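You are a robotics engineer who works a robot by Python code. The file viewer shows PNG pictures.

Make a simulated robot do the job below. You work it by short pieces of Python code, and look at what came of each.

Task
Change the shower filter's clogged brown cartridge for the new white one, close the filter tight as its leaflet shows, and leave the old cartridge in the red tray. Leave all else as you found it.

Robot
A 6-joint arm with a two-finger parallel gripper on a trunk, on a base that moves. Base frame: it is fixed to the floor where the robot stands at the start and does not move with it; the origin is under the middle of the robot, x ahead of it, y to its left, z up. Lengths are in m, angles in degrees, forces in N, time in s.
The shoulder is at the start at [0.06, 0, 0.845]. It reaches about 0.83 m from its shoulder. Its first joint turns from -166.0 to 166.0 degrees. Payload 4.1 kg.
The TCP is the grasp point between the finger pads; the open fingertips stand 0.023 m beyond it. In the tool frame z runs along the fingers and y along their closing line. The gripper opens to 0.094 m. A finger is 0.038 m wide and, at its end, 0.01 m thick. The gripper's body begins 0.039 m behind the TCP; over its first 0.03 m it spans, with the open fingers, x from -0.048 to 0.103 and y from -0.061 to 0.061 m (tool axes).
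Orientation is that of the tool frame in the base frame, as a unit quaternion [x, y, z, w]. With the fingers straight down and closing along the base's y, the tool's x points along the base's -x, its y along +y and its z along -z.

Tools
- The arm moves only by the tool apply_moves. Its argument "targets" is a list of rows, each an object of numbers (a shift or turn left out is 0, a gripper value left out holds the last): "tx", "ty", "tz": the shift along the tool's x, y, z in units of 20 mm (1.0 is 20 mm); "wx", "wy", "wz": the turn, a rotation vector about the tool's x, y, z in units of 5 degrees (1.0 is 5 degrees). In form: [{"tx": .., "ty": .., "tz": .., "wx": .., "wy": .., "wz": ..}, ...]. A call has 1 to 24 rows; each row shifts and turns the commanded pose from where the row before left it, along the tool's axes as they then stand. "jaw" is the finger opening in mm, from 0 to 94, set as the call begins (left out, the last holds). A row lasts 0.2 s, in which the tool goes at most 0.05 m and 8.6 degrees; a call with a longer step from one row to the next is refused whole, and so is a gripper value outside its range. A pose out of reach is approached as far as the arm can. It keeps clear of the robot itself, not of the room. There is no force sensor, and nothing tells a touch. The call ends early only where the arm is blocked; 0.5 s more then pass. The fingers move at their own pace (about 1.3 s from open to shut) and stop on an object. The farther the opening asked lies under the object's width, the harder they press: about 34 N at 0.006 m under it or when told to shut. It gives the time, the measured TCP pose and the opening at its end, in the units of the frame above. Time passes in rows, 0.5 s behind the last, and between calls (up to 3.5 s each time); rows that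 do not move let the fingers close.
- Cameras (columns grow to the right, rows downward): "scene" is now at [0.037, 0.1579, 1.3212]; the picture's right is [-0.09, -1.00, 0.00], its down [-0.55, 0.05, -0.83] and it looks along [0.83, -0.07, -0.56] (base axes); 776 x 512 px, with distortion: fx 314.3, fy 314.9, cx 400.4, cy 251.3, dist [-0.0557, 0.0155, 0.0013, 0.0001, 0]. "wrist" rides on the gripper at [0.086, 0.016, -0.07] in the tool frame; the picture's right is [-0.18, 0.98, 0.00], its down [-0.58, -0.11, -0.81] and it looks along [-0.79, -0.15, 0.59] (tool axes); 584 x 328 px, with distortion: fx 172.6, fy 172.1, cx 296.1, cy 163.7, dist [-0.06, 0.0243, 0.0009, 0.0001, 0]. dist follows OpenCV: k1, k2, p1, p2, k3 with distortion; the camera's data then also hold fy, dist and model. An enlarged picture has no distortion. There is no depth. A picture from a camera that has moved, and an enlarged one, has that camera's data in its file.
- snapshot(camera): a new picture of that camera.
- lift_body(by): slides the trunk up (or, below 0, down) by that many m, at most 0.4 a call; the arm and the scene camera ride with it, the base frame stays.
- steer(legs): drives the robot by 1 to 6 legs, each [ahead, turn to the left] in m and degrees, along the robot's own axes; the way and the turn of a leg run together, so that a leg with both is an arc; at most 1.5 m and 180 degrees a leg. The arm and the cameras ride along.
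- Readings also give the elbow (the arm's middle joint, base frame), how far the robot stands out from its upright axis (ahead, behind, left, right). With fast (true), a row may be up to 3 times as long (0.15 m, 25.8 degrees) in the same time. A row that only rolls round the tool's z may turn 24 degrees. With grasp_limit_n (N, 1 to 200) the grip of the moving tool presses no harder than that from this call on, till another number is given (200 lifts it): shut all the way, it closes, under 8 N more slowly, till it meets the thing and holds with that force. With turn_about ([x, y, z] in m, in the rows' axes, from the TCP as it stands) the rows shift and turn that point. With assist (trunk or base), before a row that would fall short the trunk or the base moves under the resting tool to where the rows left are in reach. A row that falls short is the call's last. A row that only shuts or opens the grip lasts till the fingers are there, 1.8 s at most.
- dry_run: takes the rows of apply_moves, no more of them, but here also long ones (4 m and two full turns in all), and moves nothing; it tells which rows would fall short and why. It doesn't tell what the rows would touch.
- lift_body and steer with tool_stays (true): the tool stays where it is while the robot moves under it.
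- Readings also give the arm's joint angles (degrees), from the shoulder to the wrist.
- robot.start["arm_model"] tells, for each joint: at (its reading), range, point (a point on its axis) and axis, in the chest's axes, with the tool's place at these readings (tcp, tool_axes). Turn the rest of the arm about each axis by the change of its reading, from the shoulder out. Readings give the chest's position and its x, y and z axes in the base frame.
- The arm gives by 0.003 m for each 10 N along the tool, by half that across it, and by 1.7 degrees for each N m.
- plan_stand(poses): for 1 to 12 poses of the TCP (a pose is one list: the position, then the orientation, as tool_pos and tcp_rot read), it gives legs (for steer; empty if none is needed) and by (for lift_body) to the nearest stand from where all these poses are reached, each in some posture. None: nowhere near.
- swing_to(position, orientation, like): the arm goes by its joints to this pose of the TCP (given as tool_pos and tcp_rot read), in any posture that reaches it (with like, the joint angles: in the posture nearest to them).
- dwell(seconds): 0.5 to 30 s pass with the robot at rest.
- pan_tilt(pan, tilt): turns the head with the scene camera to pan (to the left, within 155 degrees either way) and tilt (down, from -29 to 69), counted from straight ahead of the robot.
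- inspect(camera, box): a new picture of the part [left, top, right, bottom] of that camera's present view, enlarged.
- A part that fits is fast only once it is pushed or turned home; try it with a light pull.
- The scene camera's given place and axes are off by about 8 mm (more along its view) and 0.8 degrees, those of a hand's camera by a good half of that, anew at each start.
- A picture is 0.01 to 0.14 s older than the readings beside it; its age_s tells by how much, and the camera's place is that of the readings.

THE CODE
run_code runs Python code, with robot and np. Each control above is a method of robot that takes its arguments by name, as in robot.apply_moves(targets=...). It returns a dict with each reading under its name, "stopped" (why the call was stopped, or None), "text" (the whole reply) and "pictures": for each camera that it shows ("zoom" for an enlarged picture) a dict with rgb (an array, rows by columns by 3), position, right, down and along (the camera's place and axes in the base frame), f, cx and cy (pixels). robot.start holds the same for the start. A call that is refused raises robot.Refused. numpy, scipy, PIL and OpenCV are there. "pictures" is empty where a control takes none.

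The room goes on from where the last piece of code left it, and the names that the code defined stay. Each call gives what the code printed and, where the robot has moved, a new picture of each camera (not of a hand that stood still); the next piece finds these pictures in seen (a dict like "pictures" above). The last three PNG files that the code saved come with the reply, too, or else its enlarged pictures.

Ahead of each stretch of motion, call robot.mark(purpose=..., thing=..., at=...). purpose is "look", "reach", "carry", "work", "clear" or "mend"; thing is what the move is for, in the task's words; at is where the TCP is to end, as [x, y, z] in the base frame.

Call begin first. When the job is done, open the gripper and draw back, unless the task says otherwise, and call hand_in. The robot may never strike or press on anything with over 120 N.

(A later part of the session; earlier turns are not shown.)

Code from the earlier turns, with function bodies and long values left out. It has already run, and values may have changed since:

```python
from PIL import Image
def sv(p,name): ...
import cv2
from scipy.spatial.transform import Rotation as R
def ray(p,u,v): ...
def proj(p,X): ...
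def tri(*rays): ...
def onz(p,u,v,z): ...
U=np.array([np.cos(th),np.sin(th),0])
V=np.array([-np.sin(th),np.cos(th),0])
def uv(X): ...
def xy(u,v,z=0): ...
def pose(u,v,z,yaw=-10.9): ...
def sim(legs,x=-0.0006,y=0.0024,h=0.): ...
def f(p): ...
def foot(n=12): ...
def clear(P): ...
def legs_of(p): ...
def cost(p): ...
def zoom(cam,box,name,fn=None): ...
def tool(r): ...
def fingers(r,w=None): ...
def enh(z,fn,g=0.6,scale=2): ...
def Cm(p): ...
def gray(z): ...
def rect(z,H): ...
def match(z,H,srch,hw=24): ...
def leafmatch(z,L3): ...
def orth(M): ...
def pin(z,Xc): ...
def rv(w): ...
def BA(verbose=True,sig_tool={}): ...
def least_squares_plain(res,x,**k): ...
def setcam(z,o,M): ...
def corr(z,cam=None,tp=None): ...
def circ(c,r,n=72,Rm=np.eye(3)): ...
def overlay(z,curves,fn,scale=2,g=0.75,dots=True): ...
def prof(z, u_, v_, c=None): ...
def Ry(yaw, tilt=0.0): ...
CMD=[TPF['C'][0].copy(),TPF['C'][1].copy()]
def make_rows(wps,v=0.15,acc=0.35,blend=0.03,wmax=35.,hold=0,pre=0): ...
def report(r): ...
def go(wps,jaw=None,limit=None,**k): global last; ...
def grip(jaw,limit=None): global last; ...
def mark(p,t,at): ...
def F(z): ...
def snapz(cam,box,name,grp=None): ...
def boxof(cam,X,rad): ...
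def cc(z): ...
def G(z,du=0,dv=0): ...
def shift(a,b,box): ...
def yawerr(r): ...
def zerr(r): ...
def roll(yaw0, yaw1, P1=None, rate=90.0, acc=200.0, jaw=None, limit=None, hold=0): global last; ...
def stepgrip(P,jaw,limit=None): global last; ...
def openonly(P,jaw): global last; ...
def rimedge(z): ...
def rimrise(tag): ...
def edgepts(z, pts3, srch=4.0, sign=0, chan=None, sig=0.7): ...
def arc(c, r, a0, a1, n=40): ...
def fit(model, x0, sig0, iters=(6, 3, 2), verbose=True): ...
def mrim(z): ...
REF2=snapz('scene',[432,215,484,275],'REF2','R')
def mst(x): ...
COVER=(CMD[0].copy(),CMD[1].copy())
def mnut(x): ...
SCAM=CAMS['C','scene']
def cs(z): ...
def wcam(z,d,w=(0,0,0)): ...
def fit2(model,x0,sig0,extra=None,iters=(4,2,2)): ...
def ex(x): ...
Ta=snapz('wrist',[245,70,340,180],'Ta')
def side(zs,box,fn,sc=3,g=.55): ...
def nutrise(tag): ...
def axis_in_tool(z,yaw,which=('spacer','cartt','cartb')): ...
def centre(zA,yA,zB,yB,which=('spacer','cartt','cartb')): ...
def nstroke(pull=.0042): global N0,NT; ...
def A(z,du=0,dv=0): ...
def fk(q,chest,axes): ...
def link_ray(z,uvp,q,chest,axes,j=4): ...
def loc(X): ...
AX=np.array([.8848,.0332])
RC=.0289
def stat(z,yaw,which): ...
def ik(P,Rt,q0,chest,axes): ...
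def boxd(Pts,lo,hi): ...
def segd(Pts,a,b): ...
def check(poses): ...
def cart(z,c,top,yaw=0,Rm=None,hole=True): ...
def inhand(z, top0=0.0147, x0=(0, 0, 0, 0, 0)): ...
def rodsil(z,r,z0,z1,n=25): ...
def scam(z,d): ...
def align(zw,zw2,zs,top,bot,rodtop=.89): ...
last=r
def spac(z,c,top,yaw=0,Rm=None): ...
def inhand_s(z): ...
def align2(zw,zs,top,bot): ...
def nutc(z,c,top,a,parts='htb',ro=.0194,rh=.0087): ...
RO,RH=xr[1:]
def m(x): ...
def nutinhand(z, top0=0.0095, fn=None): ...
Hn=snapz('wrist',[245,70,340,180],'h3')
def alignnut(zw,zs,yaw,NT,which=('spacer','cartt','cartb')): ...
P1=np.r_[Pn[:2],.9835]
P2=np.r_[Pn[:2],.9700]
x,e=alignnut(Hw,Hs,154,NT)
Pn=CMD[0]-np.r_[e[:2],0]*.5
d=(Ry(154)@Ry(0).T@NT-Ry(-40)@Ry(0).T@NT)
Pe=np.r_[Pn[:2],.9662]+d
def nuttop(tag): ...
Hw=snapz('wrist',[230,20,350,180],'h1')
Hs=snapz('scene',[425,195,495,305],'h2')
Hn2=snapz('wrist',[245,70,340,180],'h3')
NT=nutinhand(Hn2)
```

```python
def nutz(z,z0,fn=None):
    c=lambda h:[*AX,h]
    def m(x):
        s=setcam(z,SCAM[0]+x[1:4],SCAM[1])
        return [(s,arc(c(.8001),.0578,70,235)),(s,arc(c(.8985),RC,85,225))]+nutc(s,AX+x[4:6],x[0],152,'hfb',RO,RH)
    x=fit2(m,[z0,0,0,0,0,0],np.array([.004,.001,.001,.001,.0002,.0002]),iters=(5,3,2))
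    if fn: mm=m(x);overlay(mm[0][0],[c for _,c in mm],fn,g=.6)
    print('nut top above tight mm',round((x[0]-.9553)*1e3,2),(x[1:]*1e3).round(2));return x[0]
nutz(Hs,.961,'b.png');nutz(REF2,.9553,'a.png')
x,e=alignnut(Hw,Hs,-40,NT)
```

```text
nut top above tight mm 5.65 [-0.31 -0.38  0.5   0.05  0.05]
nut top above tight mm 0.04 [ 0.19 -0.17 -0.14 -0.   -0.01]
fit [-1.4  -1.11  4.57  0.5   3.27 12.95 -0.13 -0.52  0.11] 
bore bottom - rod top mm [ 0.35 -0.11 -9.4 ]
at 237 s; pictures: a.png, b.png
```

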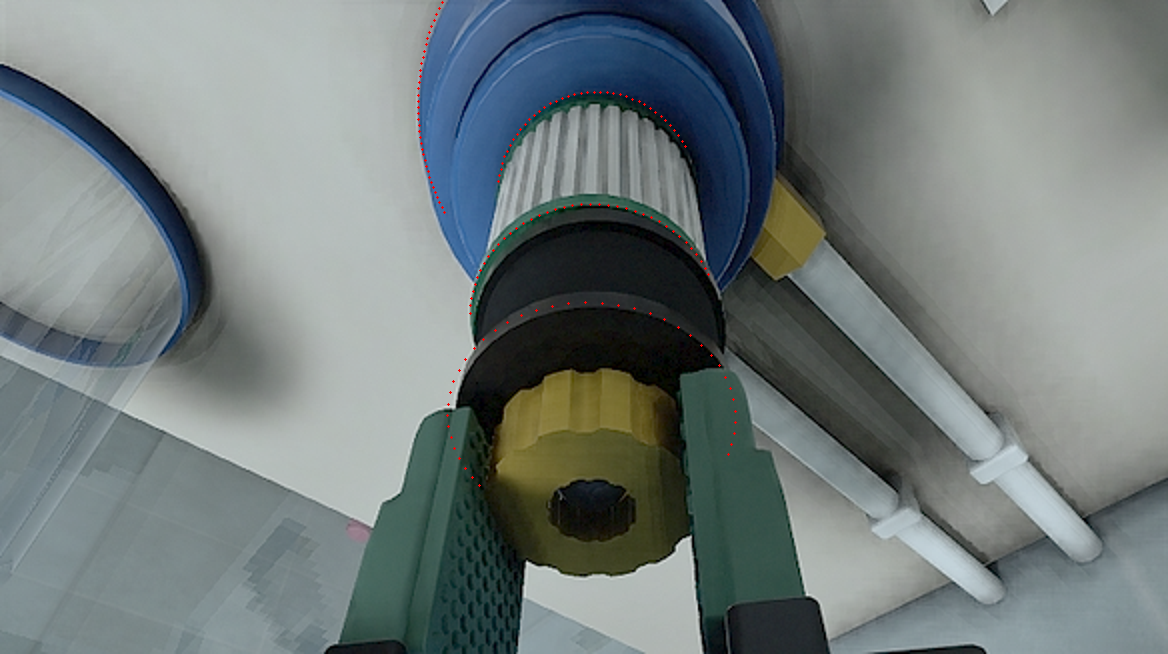

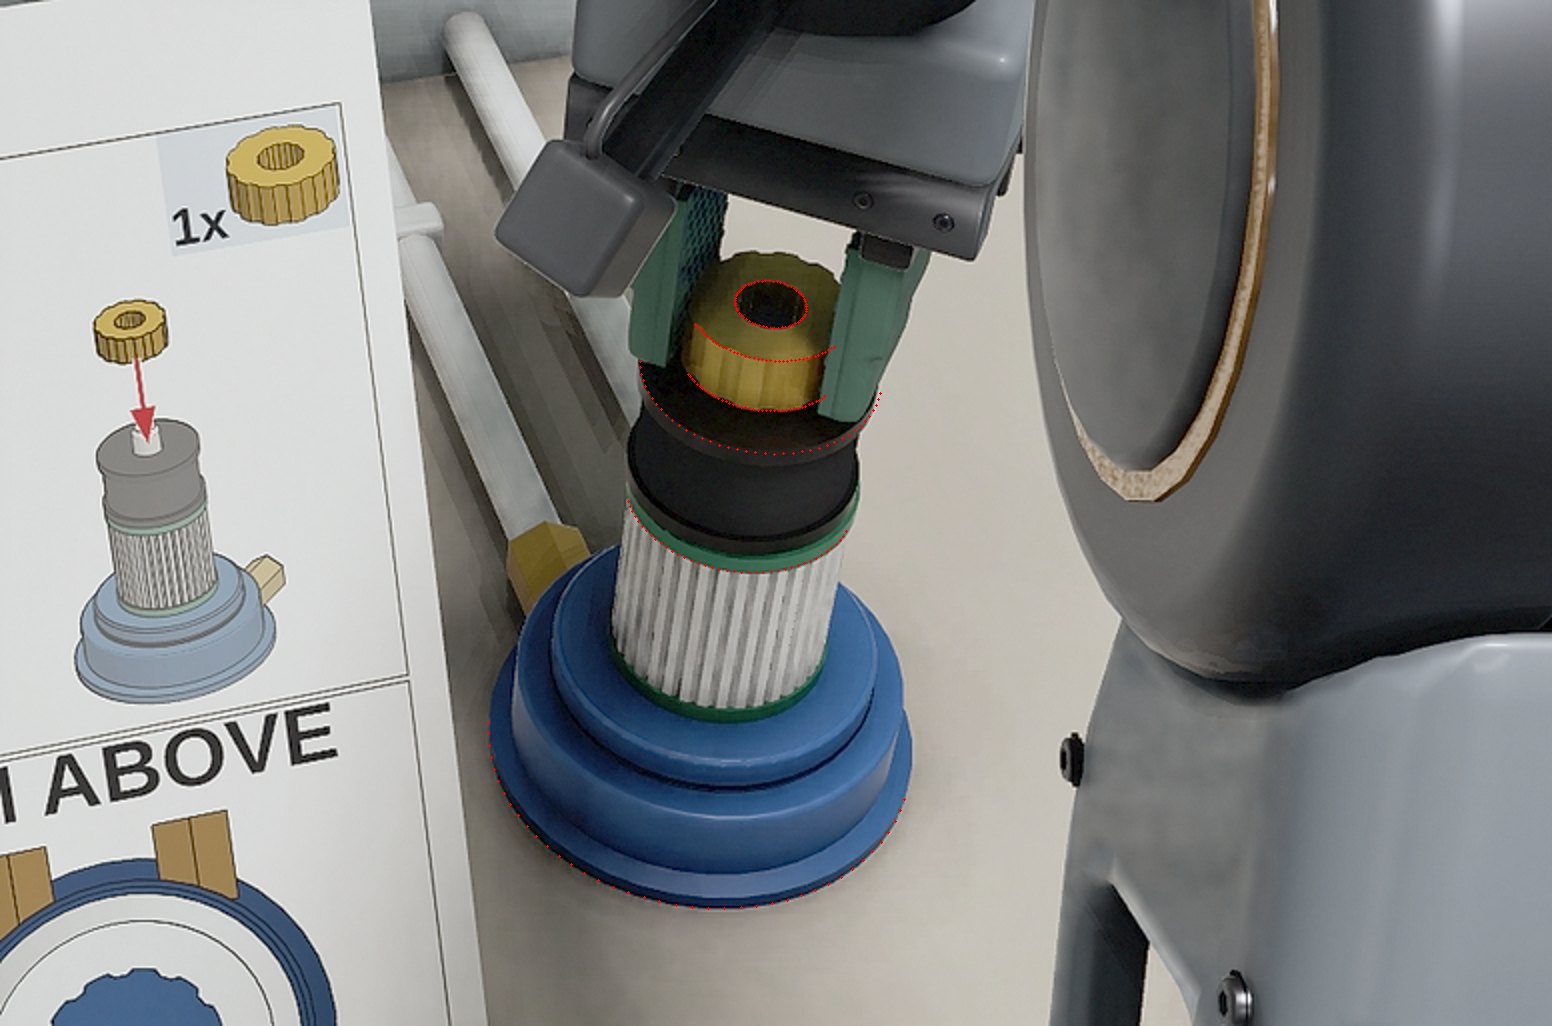

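```python
Pc=np.array([.8858,.0340,.9690])
mark('work','yellow nut',Pc)
openonly(Pc,54)
zA=snapz('wrist',[245,40,340,180],'ca')
roll(-40,154,rate=115,acc=260)
zB=snapz('wrist',[245,40,340,180],'cb')
def nutpos(z,top0=.0095):
    zz=dict(z);zz['tp']=(np.zeros(3),Ry(0));w=wcam(zz,np.zeros(3))
    x=fit2(lambda x:nutc(w,x[:2],x[2],180,'htfb',RO,RH),[0,0,-top0],np.array([.004,.004,.004]),iters=(8,4,2,2));return x
na,nb=nutpos(zA),nutpos(zB)
print('nut in tool',(na*1e3).round(2),(nb*1e3).round(2))
print('world offsets',(zA['tp'][1]@Ry(0).T@na*1e3).round(2),(zB['tp'][1]@Ry(0).T@nb*1e3).round(2))
ec=centre(zA,-40,zB,154)
Hs=snapz('scene',[425,195,495,305],'h2');nutz(Hs,.9605)
side([zA,zB],(130,0,450,327),'a.png',sc=2)
```

```text
t 237.3 cmd [0.8858 0.034  0.969 ] uv [0.8634 0.2009 0.969 ] meas-cmd mm [-0.4 -0.8  2. ] deg [-0.11  0.31  0.59] jaw 0.0542 q [15.2, 17.1, 0.0, 99.0, -0.2, 64.0, 25.9] chest z 0.9758 stopped None
t 240.0 cmd [0.8858 0.034  0.969 ] uv [0.8634 0.2009 0.969 ] meas-cmd mm [-1.6 -1.5  2.3] deg [0.15 0.07 0.65] jaw 0.0542 q [15.4, 16.8, 0.0, 99.1, 0.0, 64.1, -168.2] chest z 0.9759 stopped None
nut in tool [-0.39 -1.52 -9.6 ] [ -0.17   0.45 -11.12]
world offsets [-1.27 -0.92 -9.6 ] [ -0.04  -0.48 -11.12]
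axis offset mm [-1.72  0.39] camera bias [0.19 0.18]
nut top above tight mm 5.71 [0.21 0.03 0.47 0.05 0.05]
at 240 s; pictures: scene, wrist, a.png
```

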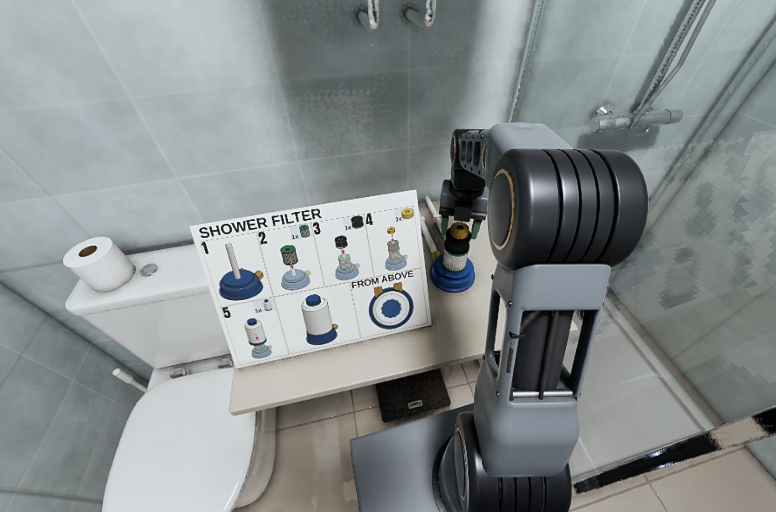

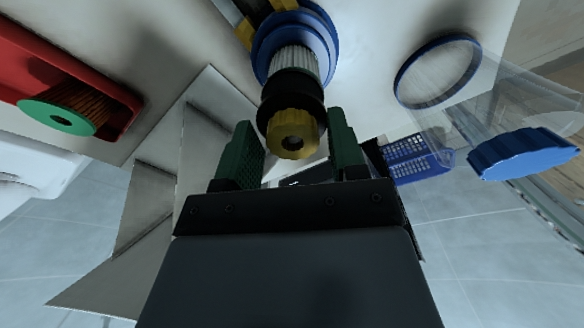

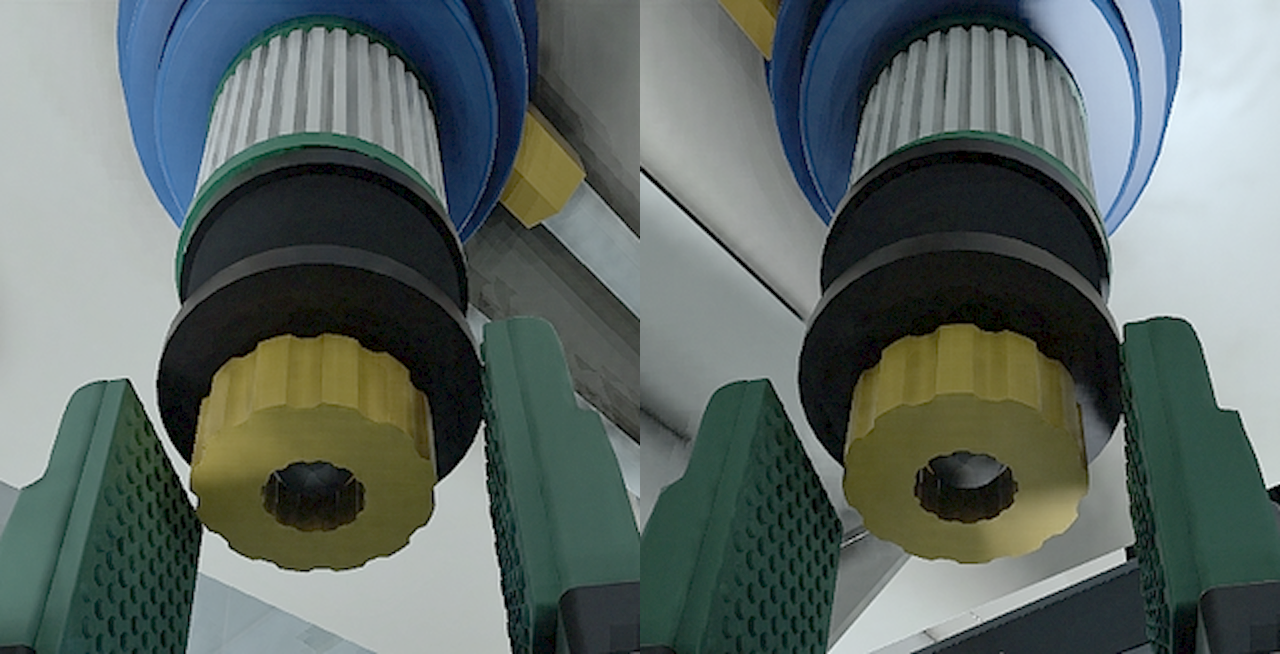

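```python
Pc=np.array([.8852,.0339,.9680])
mark('work','yellow nut',Pc-[0,0,.0015])
openonly(Pc,0)
g0=snapz('wrist',[245,70,340,180],'g0')
roll(154,-40,Pc-[0,0,.0015],rate=100,acc=220)
g1=snapz('wrist',[245,70,340,180],'g1')
print('nut in hand',shift(g0,g1,(240,125,340,165)),(nutinhand(g1)*1e3).round(2))
Hs=snapz('scene',[425,195,495,305],'h2');nutz(Hs,.96)
side([g0,g1],(130,0,450,327),'a.png',sc=2)
```

```text
t 241.0 cmd [0.8852 0.0339 0.968 ] uv [0.8628 0.2007 0.968 ] meas-cmd mm [-1.8  0.1  3. ] deg [0.15 0.07 0.65] jaw 0.0386 q [15.4, 16.7, 0.0, 99.6, 0.0, 63.8, -168.3] chest z 0.9759 stopped None
t 243.7 cmd [0.8852 0.0339 0.9665] uv [0.8628 0.2007 0.9665] meas-cmd mm [-0.7 -0.8  1.8] deg [-0.2  -0.16  0.59] jaw 0.0386 q [15.4, 17.0, 0.0, 99.3, -0.2, 63.5, 25.8] chest z 0.9759 stopped None
nut in hand [0.05 0.1  0.87] [-1.36  0.15 -9.75]
nut top above tight mm 4.64 [ 0.02 -0.53  0.55  0.06  0.07]
at 244 s; pictures: scene, wrist, a.png
```

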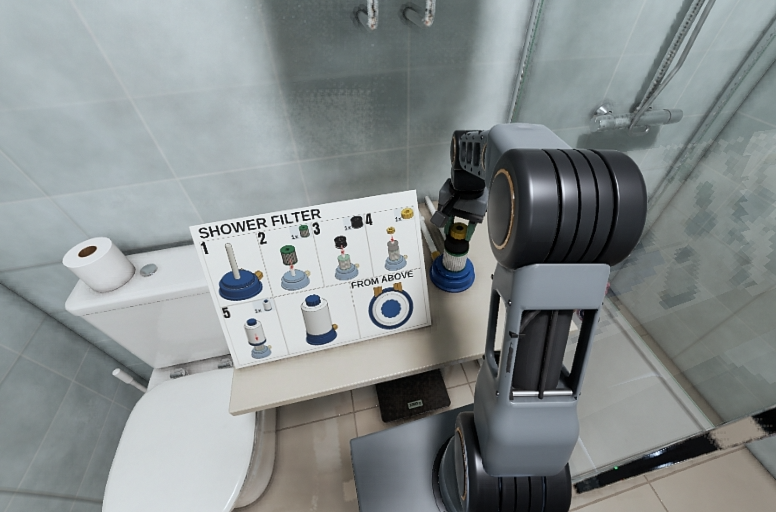

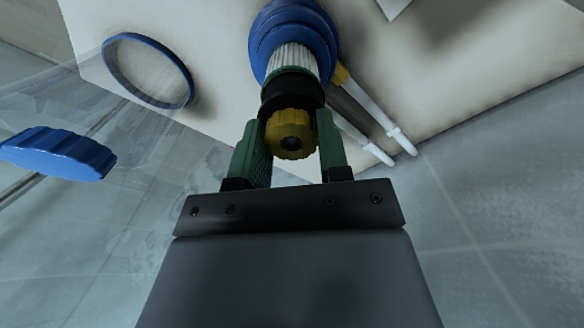

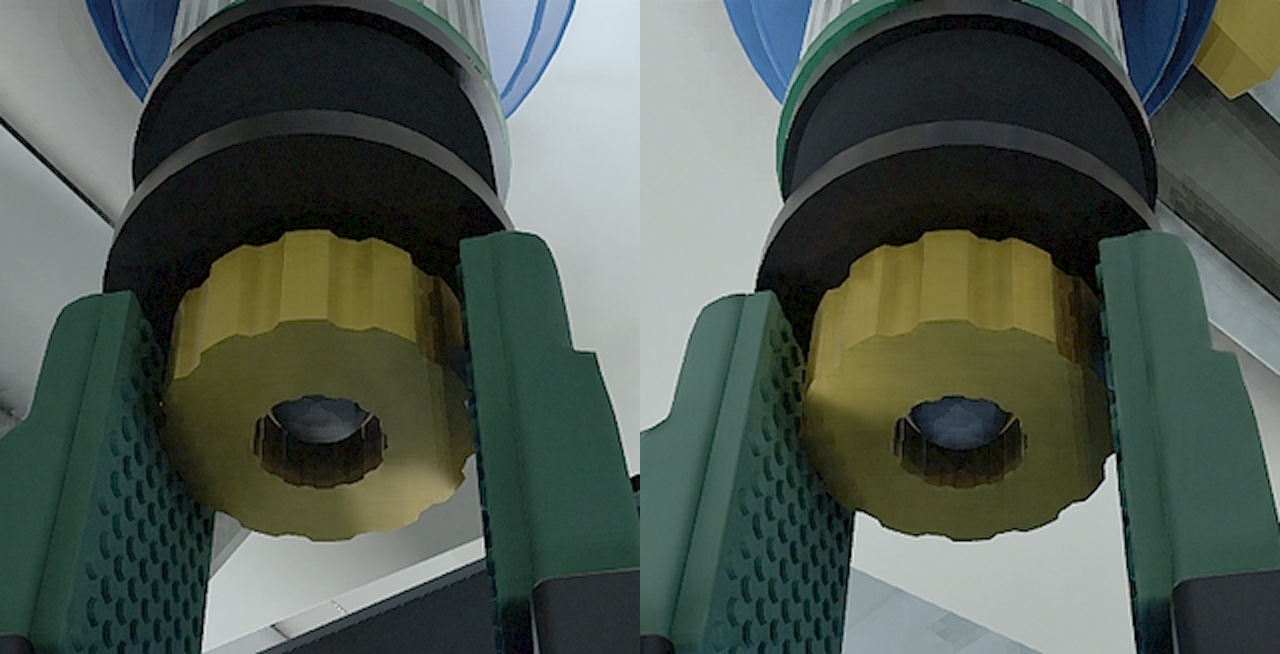

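```python
def nutstroke(dz=.0011,end=-40,rate=100):
    global g0,g1,Hs
    Pc=np.array([.8857,.0338,CMD[0][2]])
    mark('work','yellow nut',Pc-[0,0,dz])
    openonly(Pc,54);roll(-40,154,rate=115,acc=260);grip(0)
    g0=snapz('wrist',[245,70,340,180],'g0')
    r=roll(154,end,Pc-[0,0,dz],rate=rate,acc=220)
    g1=snapz('wrist',[245,70,340,180],'g1');s=shift(g0,g1,(240,125,340,165))
    print('nut in hand',s,(nutinhand(g1)*1e3).round(2),'yaw err',round(yawerr(r),2))
    Hs=snapz('scene',[425,195,495,305],'h2');h=nutz(Hs,CMD[0][2]-.007)
    return r,s,h
for k in range(3):
    r,s,h=nutstroke()
    if r['stopped'] or yawerr(r)>1.1 or abs(s[0])>3: break
side([g0,g1],(130,0,450,327),'a.png',sc=2)
```

```text
t 244.7 cmd [0.8857 0.0338 0.9665] uv [0.8633 0.2007 0.9665] meas-cmd mm [-0.7  0.4 -0.3] deg [-0.31 -0.11  0.59] jaw 0.0544 q [15.3, 17.0, 0.0, 99.7, -0.2, 63.1, 25.9] chest z 0.9758 stopped None
t 247.3 cmd [0.8857 0.0338 0.9665] uv [0.8633 0.2007 0.9665] meas-cmd mm [ 0.9 -0.8  1.9] deg [-0.25 -0.04  0.54] jaw 0.0544 q [15.2, 17.2, 0.0, 99.2, -0.2, 63.6, -168.0] chest z 0.9759 stopped None
t 248.7 cmd [0.8857 0.0338 0.9665] uv [0.8633 0.2007 0.9665] meas-cmd mm [-0.7 -0.8 -0.2] deg [-0.33  0.11  0.65] jaw 0.0385 q [15.3, 17.2, 0.0, 99.2, -0.3, 63.5, -168.0] chest z 0.9759 stopped None
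t 251.5 cmd [0.8857 0.0338 0.9654] uv [0.8633 0.2007 0.9654] meas-cmd mm [-1.4 -0.8  1.1] deg [ 0.21 -0.1   0.49] jaw 0.0385 q [15.5, 17.0, 0.0, 99.7, 0.2, 63.3, 25.7] chest z 0.9759 stopped None
nut in hand [ 0.   -0.07  0.97] [ 1.01 -0.24 -8.46] yaw err 0.49
nut top above tight mm 3.54 [0.18 0.18 0.44 0.05 0.05]
t 252.6 cmd [0.8857 0.0338 0.9654] uv [0.8633 0.2007 0.9654] meas-cmd mm [-1.7 -0.4  1.1] deg [ 0.21 -0.1   0.49] jaw 0.0538 q [15.5, 17.0, 0.0, 99.7, 0.2, 63.2, 25.7] chest z 0.9759 stopped None
t 255.1 cmd [0.8857 0.0338 0.9654] uv [0.8633 0.2007 0.9654] meas-cmd mm [-1.7 -0.3  0.8] deg [0.04 0.11 0.65] jaw 0.0538 q [15.5, 17.1, 0.0, 99.7, 0.1, 63.3, -168.4] chest z 0.9759 stopped None
t 256.5 cmd [0.8857 0.0338 0.9654] uv [0.8633 0.2007 0.9654] meas-cmd mm [-1.6 -0.2  0.6] deg [0.04 0.11 0.65] jaw 0.0365 q [15.4, 17.1, 0.0, 99.7, 0.1, 63.3, -168.3] chest z 0.9759 stopped None
t 259.3 cmd [0.8857 0.0338 0.9643] uv [0.8633 0.2007 0.9643] meas-cmd mm [-0.9 -0.5  0.9] deg [-0.05 -0.1   0.33] jaw 0.0365 q [15.4, 17.2, 0.0, 99.8, 0.0, 62.9, 25.9] chest z 0.9758 stopped None
nut in hand [-0.11 -0.13  0.97] [-0.33 -0.07 -7.98] yaw err 0.33
nut top above tight mm 2.43 [ 0.01 -0.37  0.48  0.07  0.07]
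t 260.9 cmd [0.8857 0.0338 0.9643] uv [0.8633 0.2007 0.9643] meas-cmd mm [-1.8 -1.3  1.2] deg [-0.1  -0.21  0.33] jaw 0.0545 q [15.4, 17.1, 0.0, 99.8, 0.0, 63.0, 26.0] chest z 0.9759 stopped None
t 263.7 cmd [0.8857 0.0338 0.9643] uv [0.8633 0.2007 0.9643] meas-cmd mm [-1.7 -0.8  1.2] deg [-0.11  0.04  0.54] jaw 0.0545 q [15.3, 17.2, 0.0, 99.7, -0.1, 63.1, -168.0] chest z 0.9759 stopped None
t 265.0 cmd [0.8857 0.0338 0.9643] uv [0.8633 0.2007 0.9643] meas-cmd mm [-2.3 -1.6  1. ] deg [-0.22  0.07  0.54] jaw 0.038 q [15.3, 17.2, 0.0, 99.7, -0.3, 63.1, -168.0] chest z 0.9759 stopped None
t 267.9 cmd [0.8857 0.0338 0.9632] uv [0.8633 0.2007 0.9632] meas-cmd mm [-1.6 -1.3  2.3] deg [ 0.16 -0.2   0.33] jaw 0.038 q [15.5, 17.3, 0.0, 99.8, 0.3, 63.0, 25.8] chest z 0.9759 stopped None
nut in hand [-0.27 -0.28  0.96] [-0.04 -0.12 -8.45] yaw err 0.33
nut top above tight mm 1.4 [0.2  0.05 0.45 0.05 0.05]
at 268 s; pictures: scene, wrist, a.png
```

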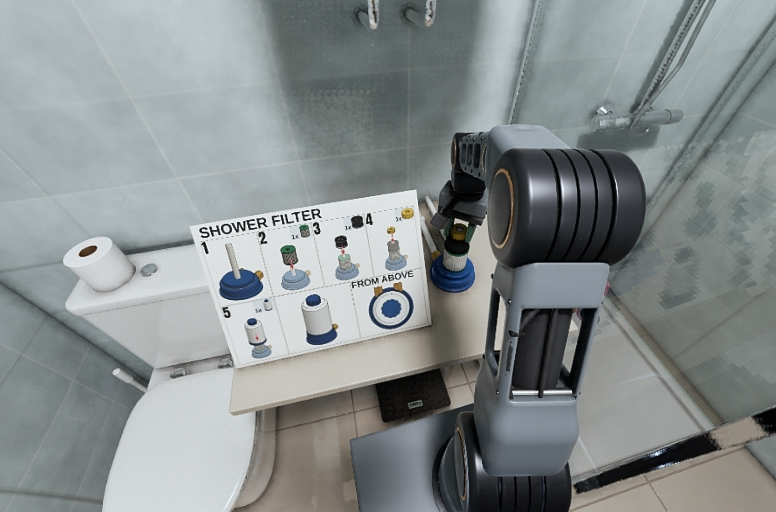

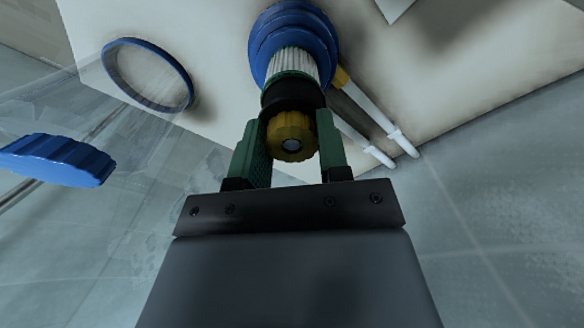

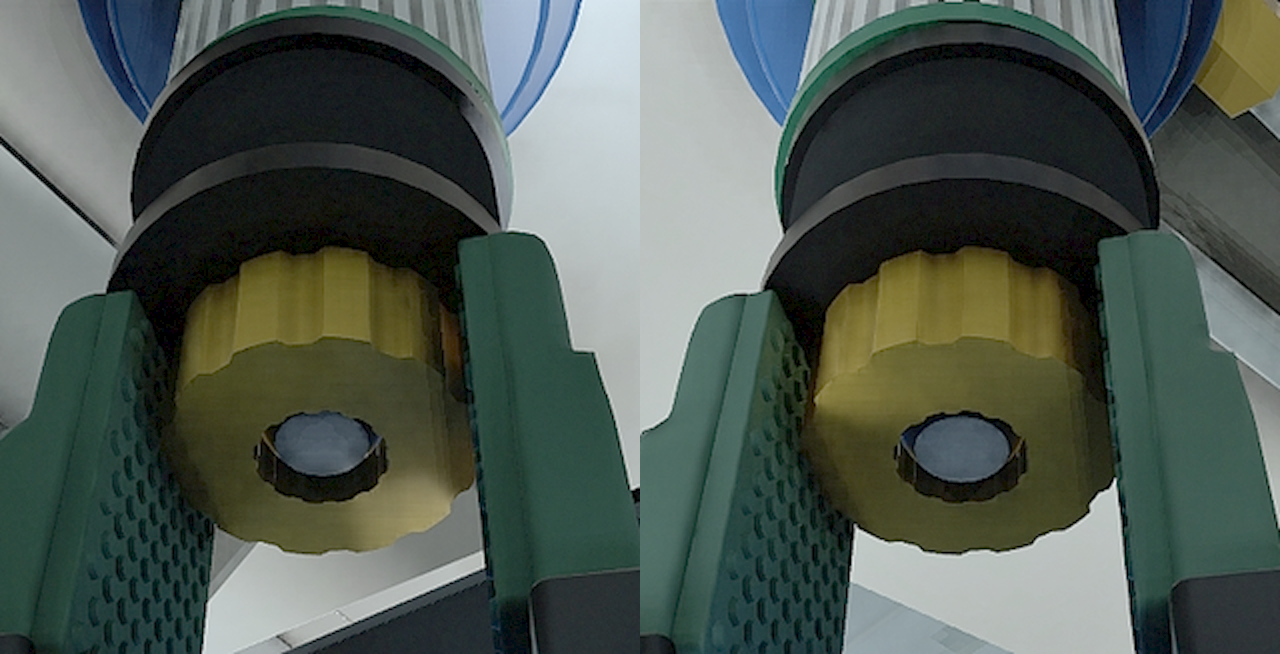

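```python
r,s,h=nutstroke(dz=.0005,end=49,rate=90)
yw=49
while not r['stopped'] and yawerr(r)<1.1 and abs(s[0])<3 and yw>-35:
    y2=max(-40,yw-22);r=roll(yw,y2,CMD[0]-[0,0,.0001],rate=60);yw=y2
    g1=snapz('wrist',[245,70,340,180],'g1');s=shift(g0,g1,(240,125,340,165));print(yw,'slip',s,'yaw err',round(yawerr(r),2))
Hs=snapz('scene',[425,195,495,305],'h2');nutz(Hs,.956)
side([g0,g1],(130,0,450,327),'a.png',sc=2)
```

```text
t 268.8 cmd [0.8857 0.0338 0.9632] uv [0.8633 0.2007 0.9632] meas-cmd mm [-0.7 -0.4  1.1] deg [ 0.16 -0.2   0.33] jaw 0.0543 q [15.4, 17.3, 0.0, 99.8, 0.3, 62.9, 25.9] chest z 0.9759 stopped None
t 271.4 cmd [0.8857 0.0338 0.9632] uv [0.8633 0.2007 0.9632] meas-cmd mm [-1.  -0.4  2.6] deg [0.07 0.22 0.65] jaw 0.0543 q [15.4, 17.3, 0.0, 99.7, 0.0, 63.3, -168.3] chest z 0.9759 stopped None
t 273.0 cmd [0.8857 0.0338 0.9632] uv [0.8633 0.2007 0.9632] meas-cmd mm [-1.4 -0.5  2.5] deg [-0.15 -0.07  0.65] jaw 0.0386 q [15.3, 17.1, 0.0, 100.0, -0.2, 62.9, -168.2] chest z 0.9759 stopped None
t 275.0 cmd [0.8857 0.0338 0.9627] uv [0.8633 0.2007 0.9627] meas-cmd mm [0.  0.5 2. ] deg [0.07 0.15 0.33] jaw 0.0386 q [15.3, 17.4, 0.0, 99.6, 0.0, 63.2, -63.0] chest z 0.9759 stopped None
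nut in hand [ 2.8  -5.71  0.91] [-0.86  0.11 -8.93] yaw err 0.33
nut top above tight mm 2.0 [ 0.23 -0.01  0.41  0.02  0.02]
t 276.1 cmd [0.8857 0.0338 0.9626] uv [0.8633 0.2007 0.9626] meas-cmd mm [0.  0.2 2. ] deg [-0.02  0.11  1.51] jaw 0.0386 q [15.4, 17.3, 0.0, 99.7, 0.1, 63.0, -42.1] chest z 0.9759 stopped None
27 slip [ 0.32 -4.33  0.94] yaw err 1.51
nut top above tight mm 0.75 [ 0.26 -0.04  0.57  0.03  0.03]
at 276 s; pictures: scene, wrist, a.png
```

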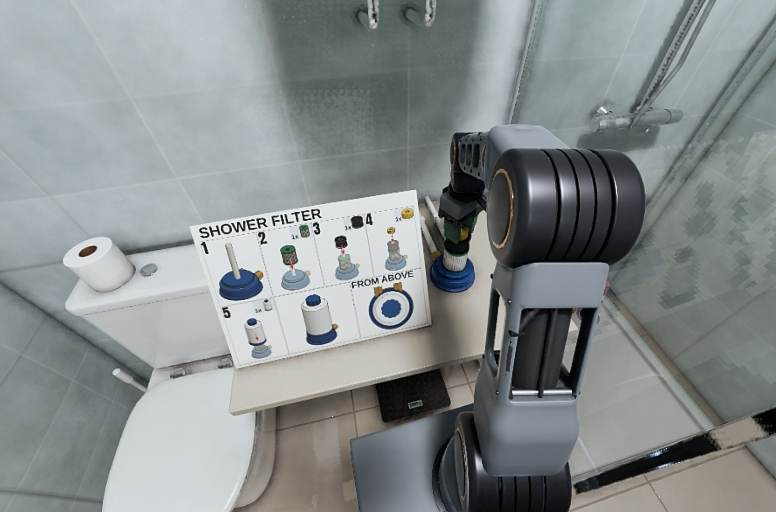

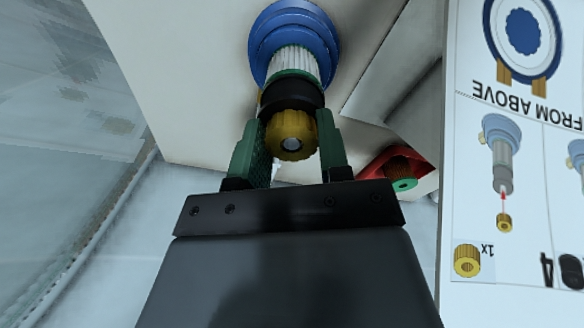

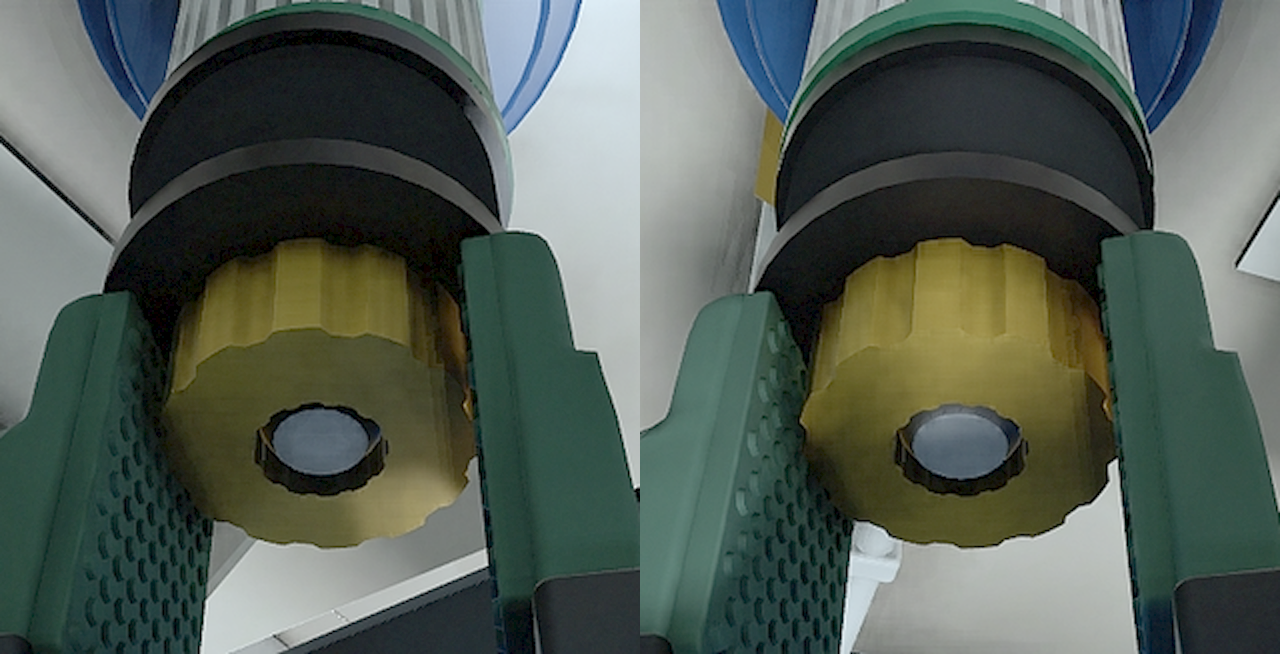

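```python
side([Ta,g1],(190,90,400,290),'a.png',sc=3)
zs=snapz('scene',[432,215,484,275],'t1');side([REF2,zs],(200,0,600,512),'b.png',sc=2)
def rodtop(z):
    zz=dict(z);zz['tp']=(np.zeros(3),Ry(0));w=wcam(zz,np.zeros(3));n=nutinhand(z)
    x=fit2(lambda x:[(w,arc([n[0],n[1],n[2]-x[0]],.006,0,360,60))],[.002],np.array([.004]),iters=(5,3,2))
    return (n*1e3).round(2),(x*1e3).round(2)
print(rodtop(Ta),rodtop(g0),rodtop(g1))
def flutes(z):
    zz=dict(z);zz['tp']=(np.zeros(3),Ry(0));w=wcam(zz,np.zeros(3));n=nutinhand(z)
    an=np.arange(0,360,1.);rr=np.linspace(.017,.022,30)
    P=np.array([[n+r*(np.cos(np.radians(a))*U+np.sin(np.radians(a))*V) for a in an] for r in rr]).reshape(-1,3)
    q=proj(w,P).reshape(len(rr),len(an),2).astype(np.float32)
    return cv2.remap(z['rgb'],q[...,0],q[...,1],cv2.INTER_CUBIC)
F=np.concatenate([flutes(g0),flutes(g1)],0);F=np.roll(F,90,1)
Image.fromarray((255*(F/255.)**.55).astype(np.uint8)).resize((1440,360),Image.BICUBIC).save('c.png')
```

```text
(array([ 1.33, -0.36, -9.36]), array([0.91])) (array([-0.77,  0.1 , -8.99]), array([1.53])) (array([-0.71,  0.03, -9.03]), array([0.9]))
at 276 s; pictures: a.png, b.png, c.png
```

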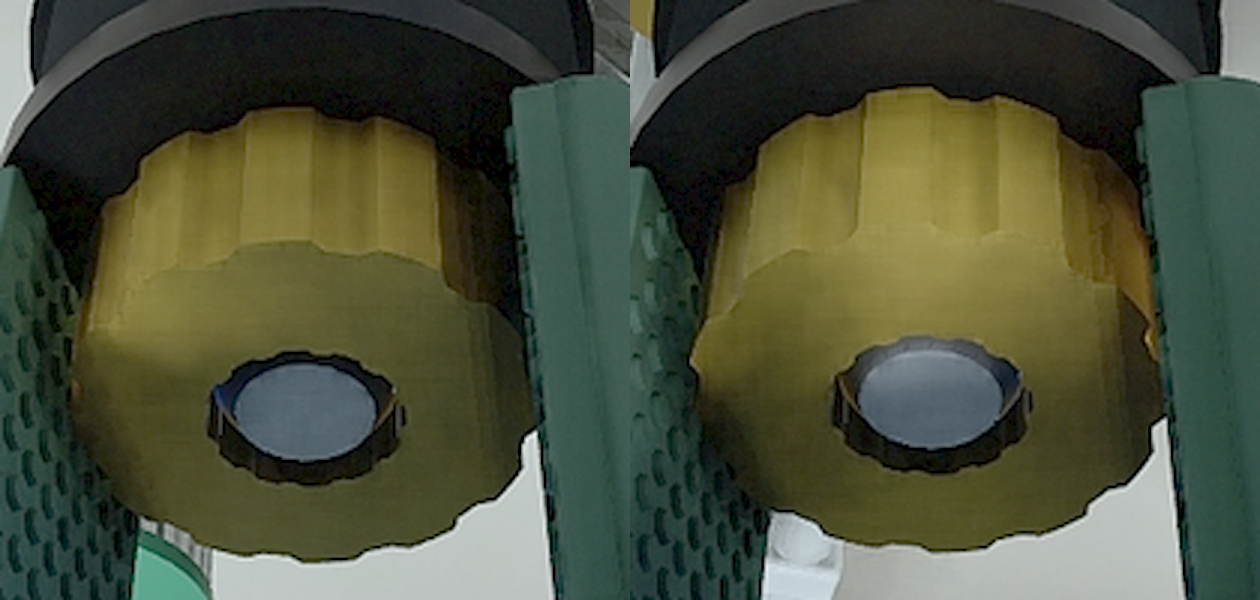

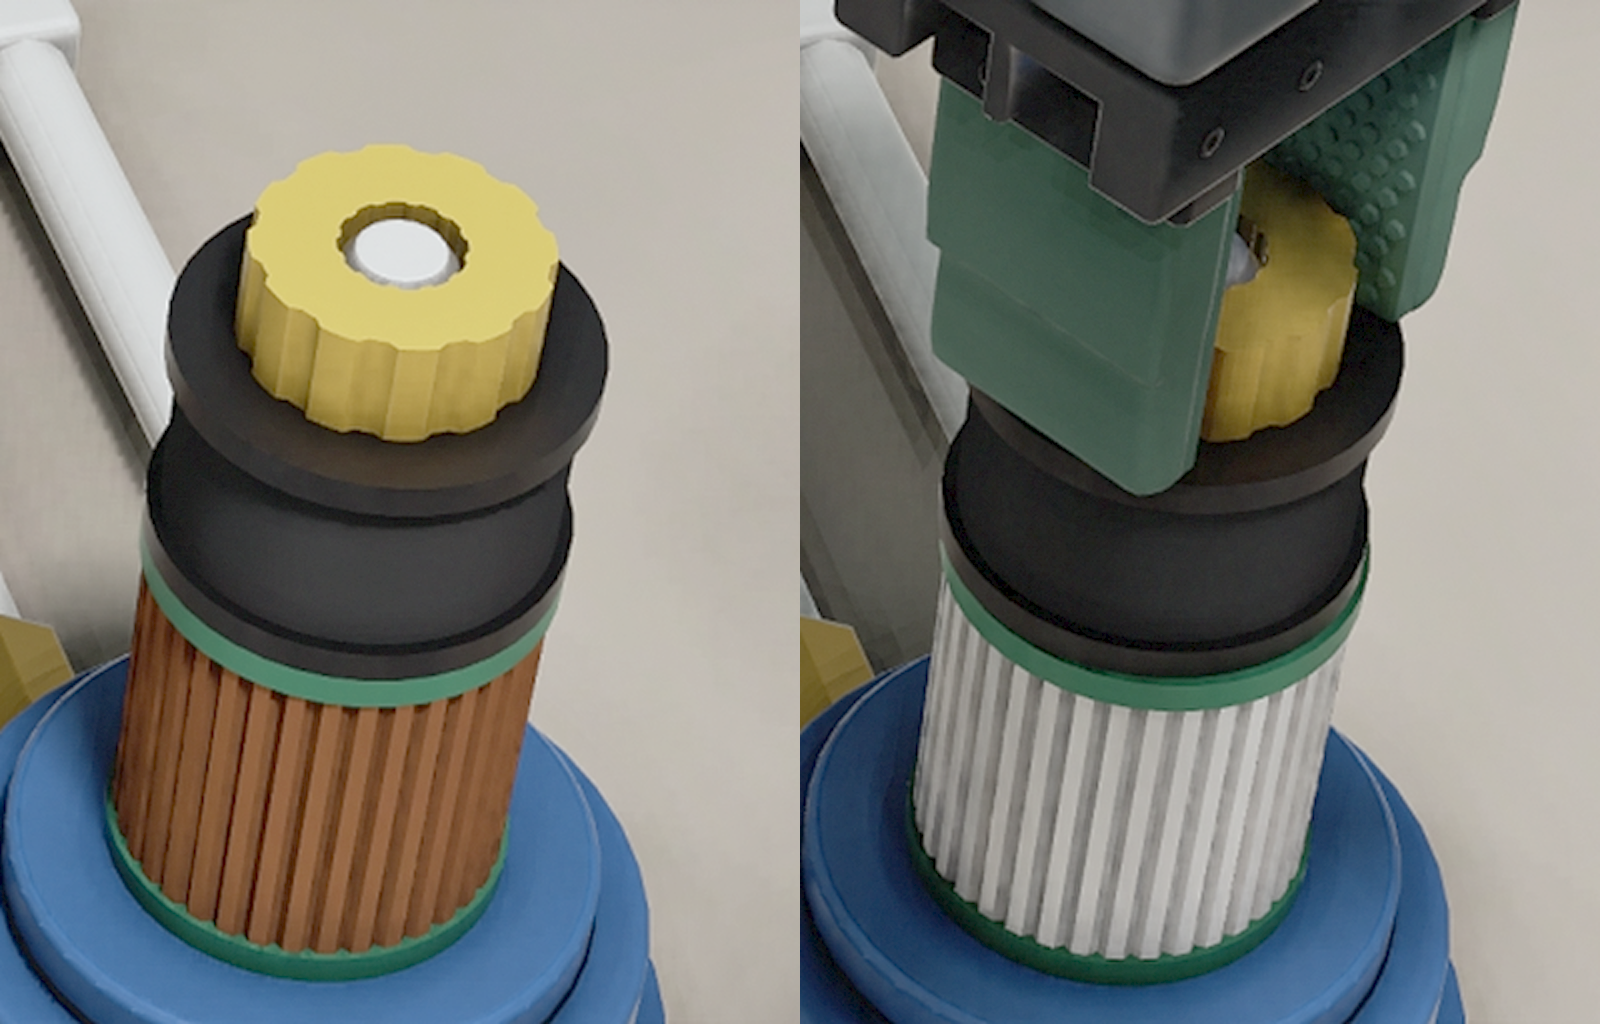

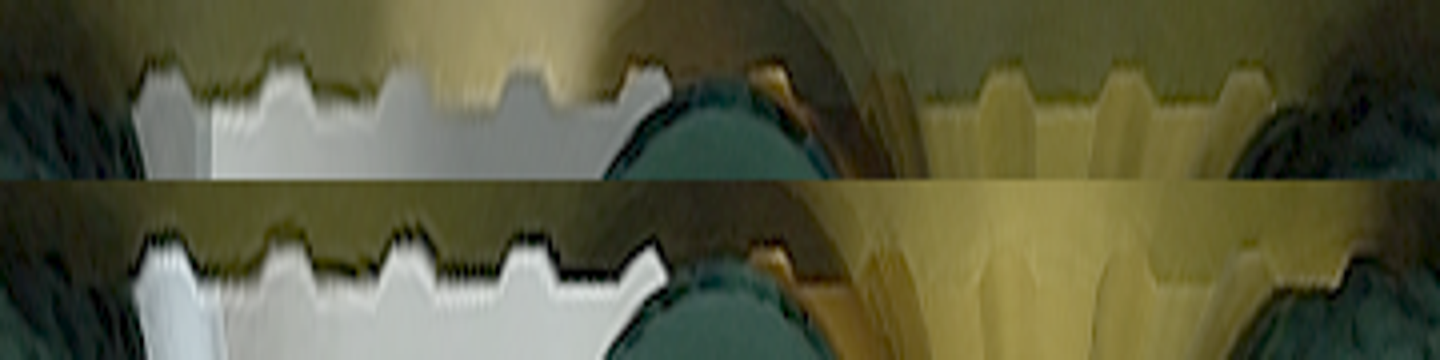

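```python
r=roll(27,21,rate=30);yw=21
g2=snapz('wrist',[245,70,340,180],'g2');print('yaw err',yawerr(r),rodtop(g2))
F=np.concatenate([flutes(g1),flutes(g2)],0);F=np.roll(F,90,1)
Image.fromarray((255*(F/255.)**.55).astype(np.uint8)).resize((1440,360),Image.BICUBIC).save('c.png')
```

```text
t 276.9 cmd [0.8857 0.0338 0.9626] uv [0.8633 0.2007 0.9626] meas-cmd mm [-0.4  0.   2. ] deg [ 0.01 -0.11  1.26] jaw 0.0387 q [15.4, 17.3, 0.0, 99.8, 0.0, 62.9, -36.0] chest z 0.9759 stopped None
yaw err 1.2641694590772536 (array([-0.23, -0.08, -9.03]), array([0.9]))
at 277 s; pictures: scene, wrist, c.png
```

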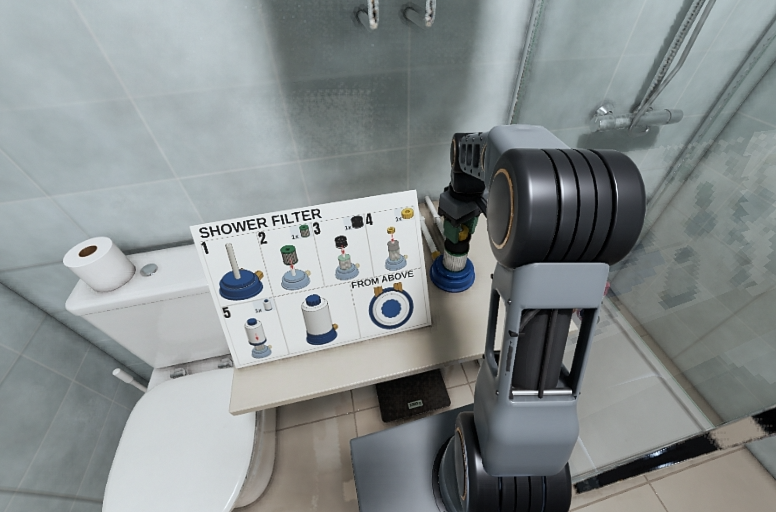

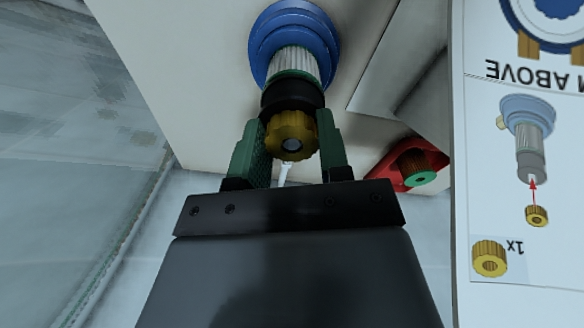

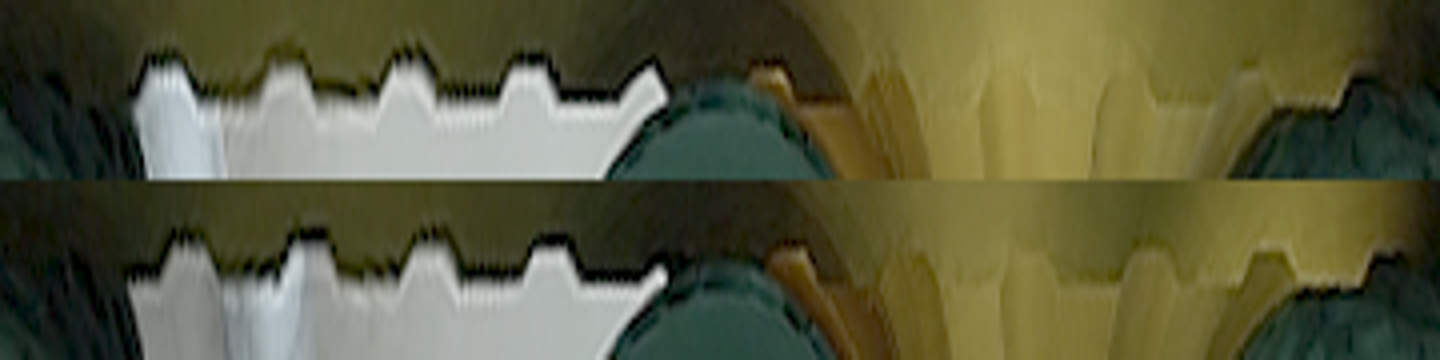

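```python
Pp=CMD[0]+[0,0,.0065]
mark('work','yellow nut',Pp)
r=go([(Pp,)],v=.015)
g3=snapz('wrist',[245,70,340,180],'g3');print(rodtop(g3),'spacer shift',shift(g2,g3,(230,70,350,105)))
print(COVER, uv(COVER[0]))
```

```text
t 277.9 cmd [0.8857 0.0338 0.9691] uv [0.8633 0.2007 0.9691] meas-cmd mm [-0.4  0.  -4.4] deg [0.   0.   0.68] jaw 0.0387 q [15.4, 17.1, 0.0, 99.9, 0.0, 63.0, -35.5] chest z 0.9751 stopped None
(array([-0.29, -0.06, -9.03]), array([0.91])) spacer shift [-0.01 -0.06  0.97]
(array([ 0.7223, -0.0831,  0.9682]), array([[-0.9994,  0.0349,  0.    ],
       [ 0.0349,  0.9994,  0.    ],
       [ 0.    ,  0.    , -1.    ]])) [0.725  0.055  0.9682]
at 278 s; pictures: scene, wrist, 404_zoom.png
```

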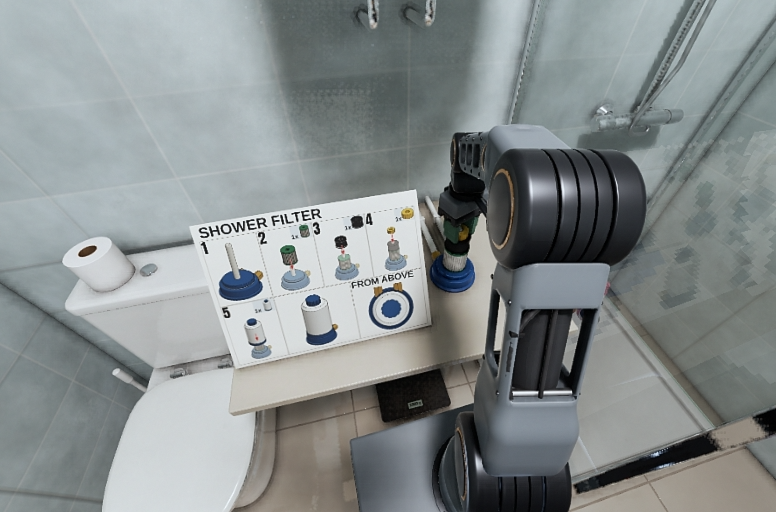

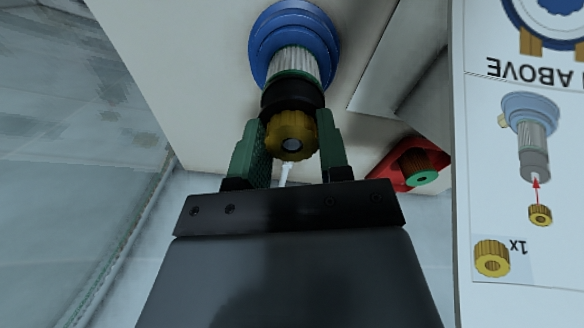

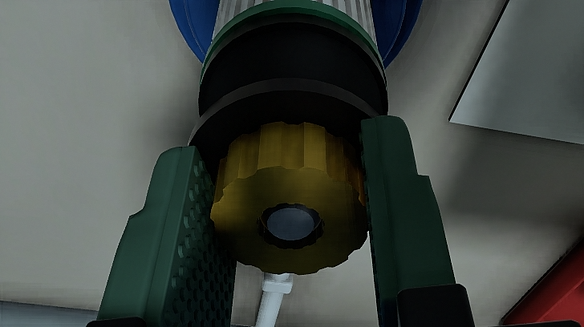

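```python
mark('clear','yellow nut',CMD[0]+[0,0,.04])
openonly(CMD[0]+[0,0,-.002],54)
Pk=np.r_[COVER[0][:2],.979]
mark('reach','cover',Pk)
wp=[(np.r_[CMD[0][:2],1.02],Ry(21)),(np.r_[Pk[:2],1.02],Ry(8.9)),(Pk,Ry(8.9))]
rows,poses=make_rows(wp,v=.17,blend=[.025,.022]);check(poses[::2])
go(wp,v=.17,blend=[.025,.022],jaw=72)
Kw=snapz('wrist',[220,20,370,190],'k1');enh(Kw,'a.png')
zs=snapz('scene',[432,215,484,275],'t1');side([REF2,zs],(200,0,600,512),'b.png',sc=2)
```

```text
t 279.3 cmd [0.8857 0.0338 0.9671] uv [0.8633 0.2007 0.9671] meas-cmd mm [ 0.2 -0.7  2.1] deg [0.   0.   0.23] jaw 0.0536 q [15.4, 17.0, 0.0, 99.2, 0.0, 63.8, -35.0] chest z 0.9754 stopped None
[0.863 0.201 0.973] err 1e-15 body 0.019 wrist 0.042 forearm 0.085 elbow 0.221 elbow at [0.55 0.28 1.26] [ 15.  17.   0.  99.   0.  64. -35.]
[0.859 0.196 1.014] err 2e-15 body 0.024 wrist 0.060 forearm 0.118 elbow 0.242 elbow at [0.54 0.28 1.27] [ 16.  14.   0.  95.   0.  70. -35.]
[0.82  0.155 1.02 ] err 2e-15 body 0.067 wrist 0.110 forearm 0.159 elbow 0.273 elbow at [0.51 0.27 1.28] [ 23.  10.   0. 100.   0.  70. -38.]
[0.777 0.109 1.02 ] err 2e-15 body 0.118 wrist 0.167 forearm 0.208 elbow 0.301 elbow at [0.49 0.27 1.28] [ 31.   6.   0. 105.   0.  69. -43.]
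[0.734 0.064 1.019] err 2e-15 body 0.174 wrist 0.225 forearm 0.262 elbow 0.324 elbow at [0.48 0.27 1.28] [ 40.   4.   0. 107.   0.  69. -48.]
[0.725 0.055 0.985] err 1e-15 body 0.180 wrist 0.228 forearm 0.261 elbow 0.318 elbow at [0.48 0.26 1.28] [ 42.   6.   0. 111.   0.  63. -49.]
t 282.1 cmd [ 0.7223 -0.0831  0.979 ] uv [0.725 0.055 0.979] meas-cmd mm [-1.4 -2.5  1.5] deg [-0.   -0.11  0.62] jaw 0.0717 q [42.5, 6.5, 0.0, 111.0, 0.1, 62.4, -50.3] chest z 0.9753 stopped None
at 282 s; pictures: scene, wrist, a.png, b.png
```

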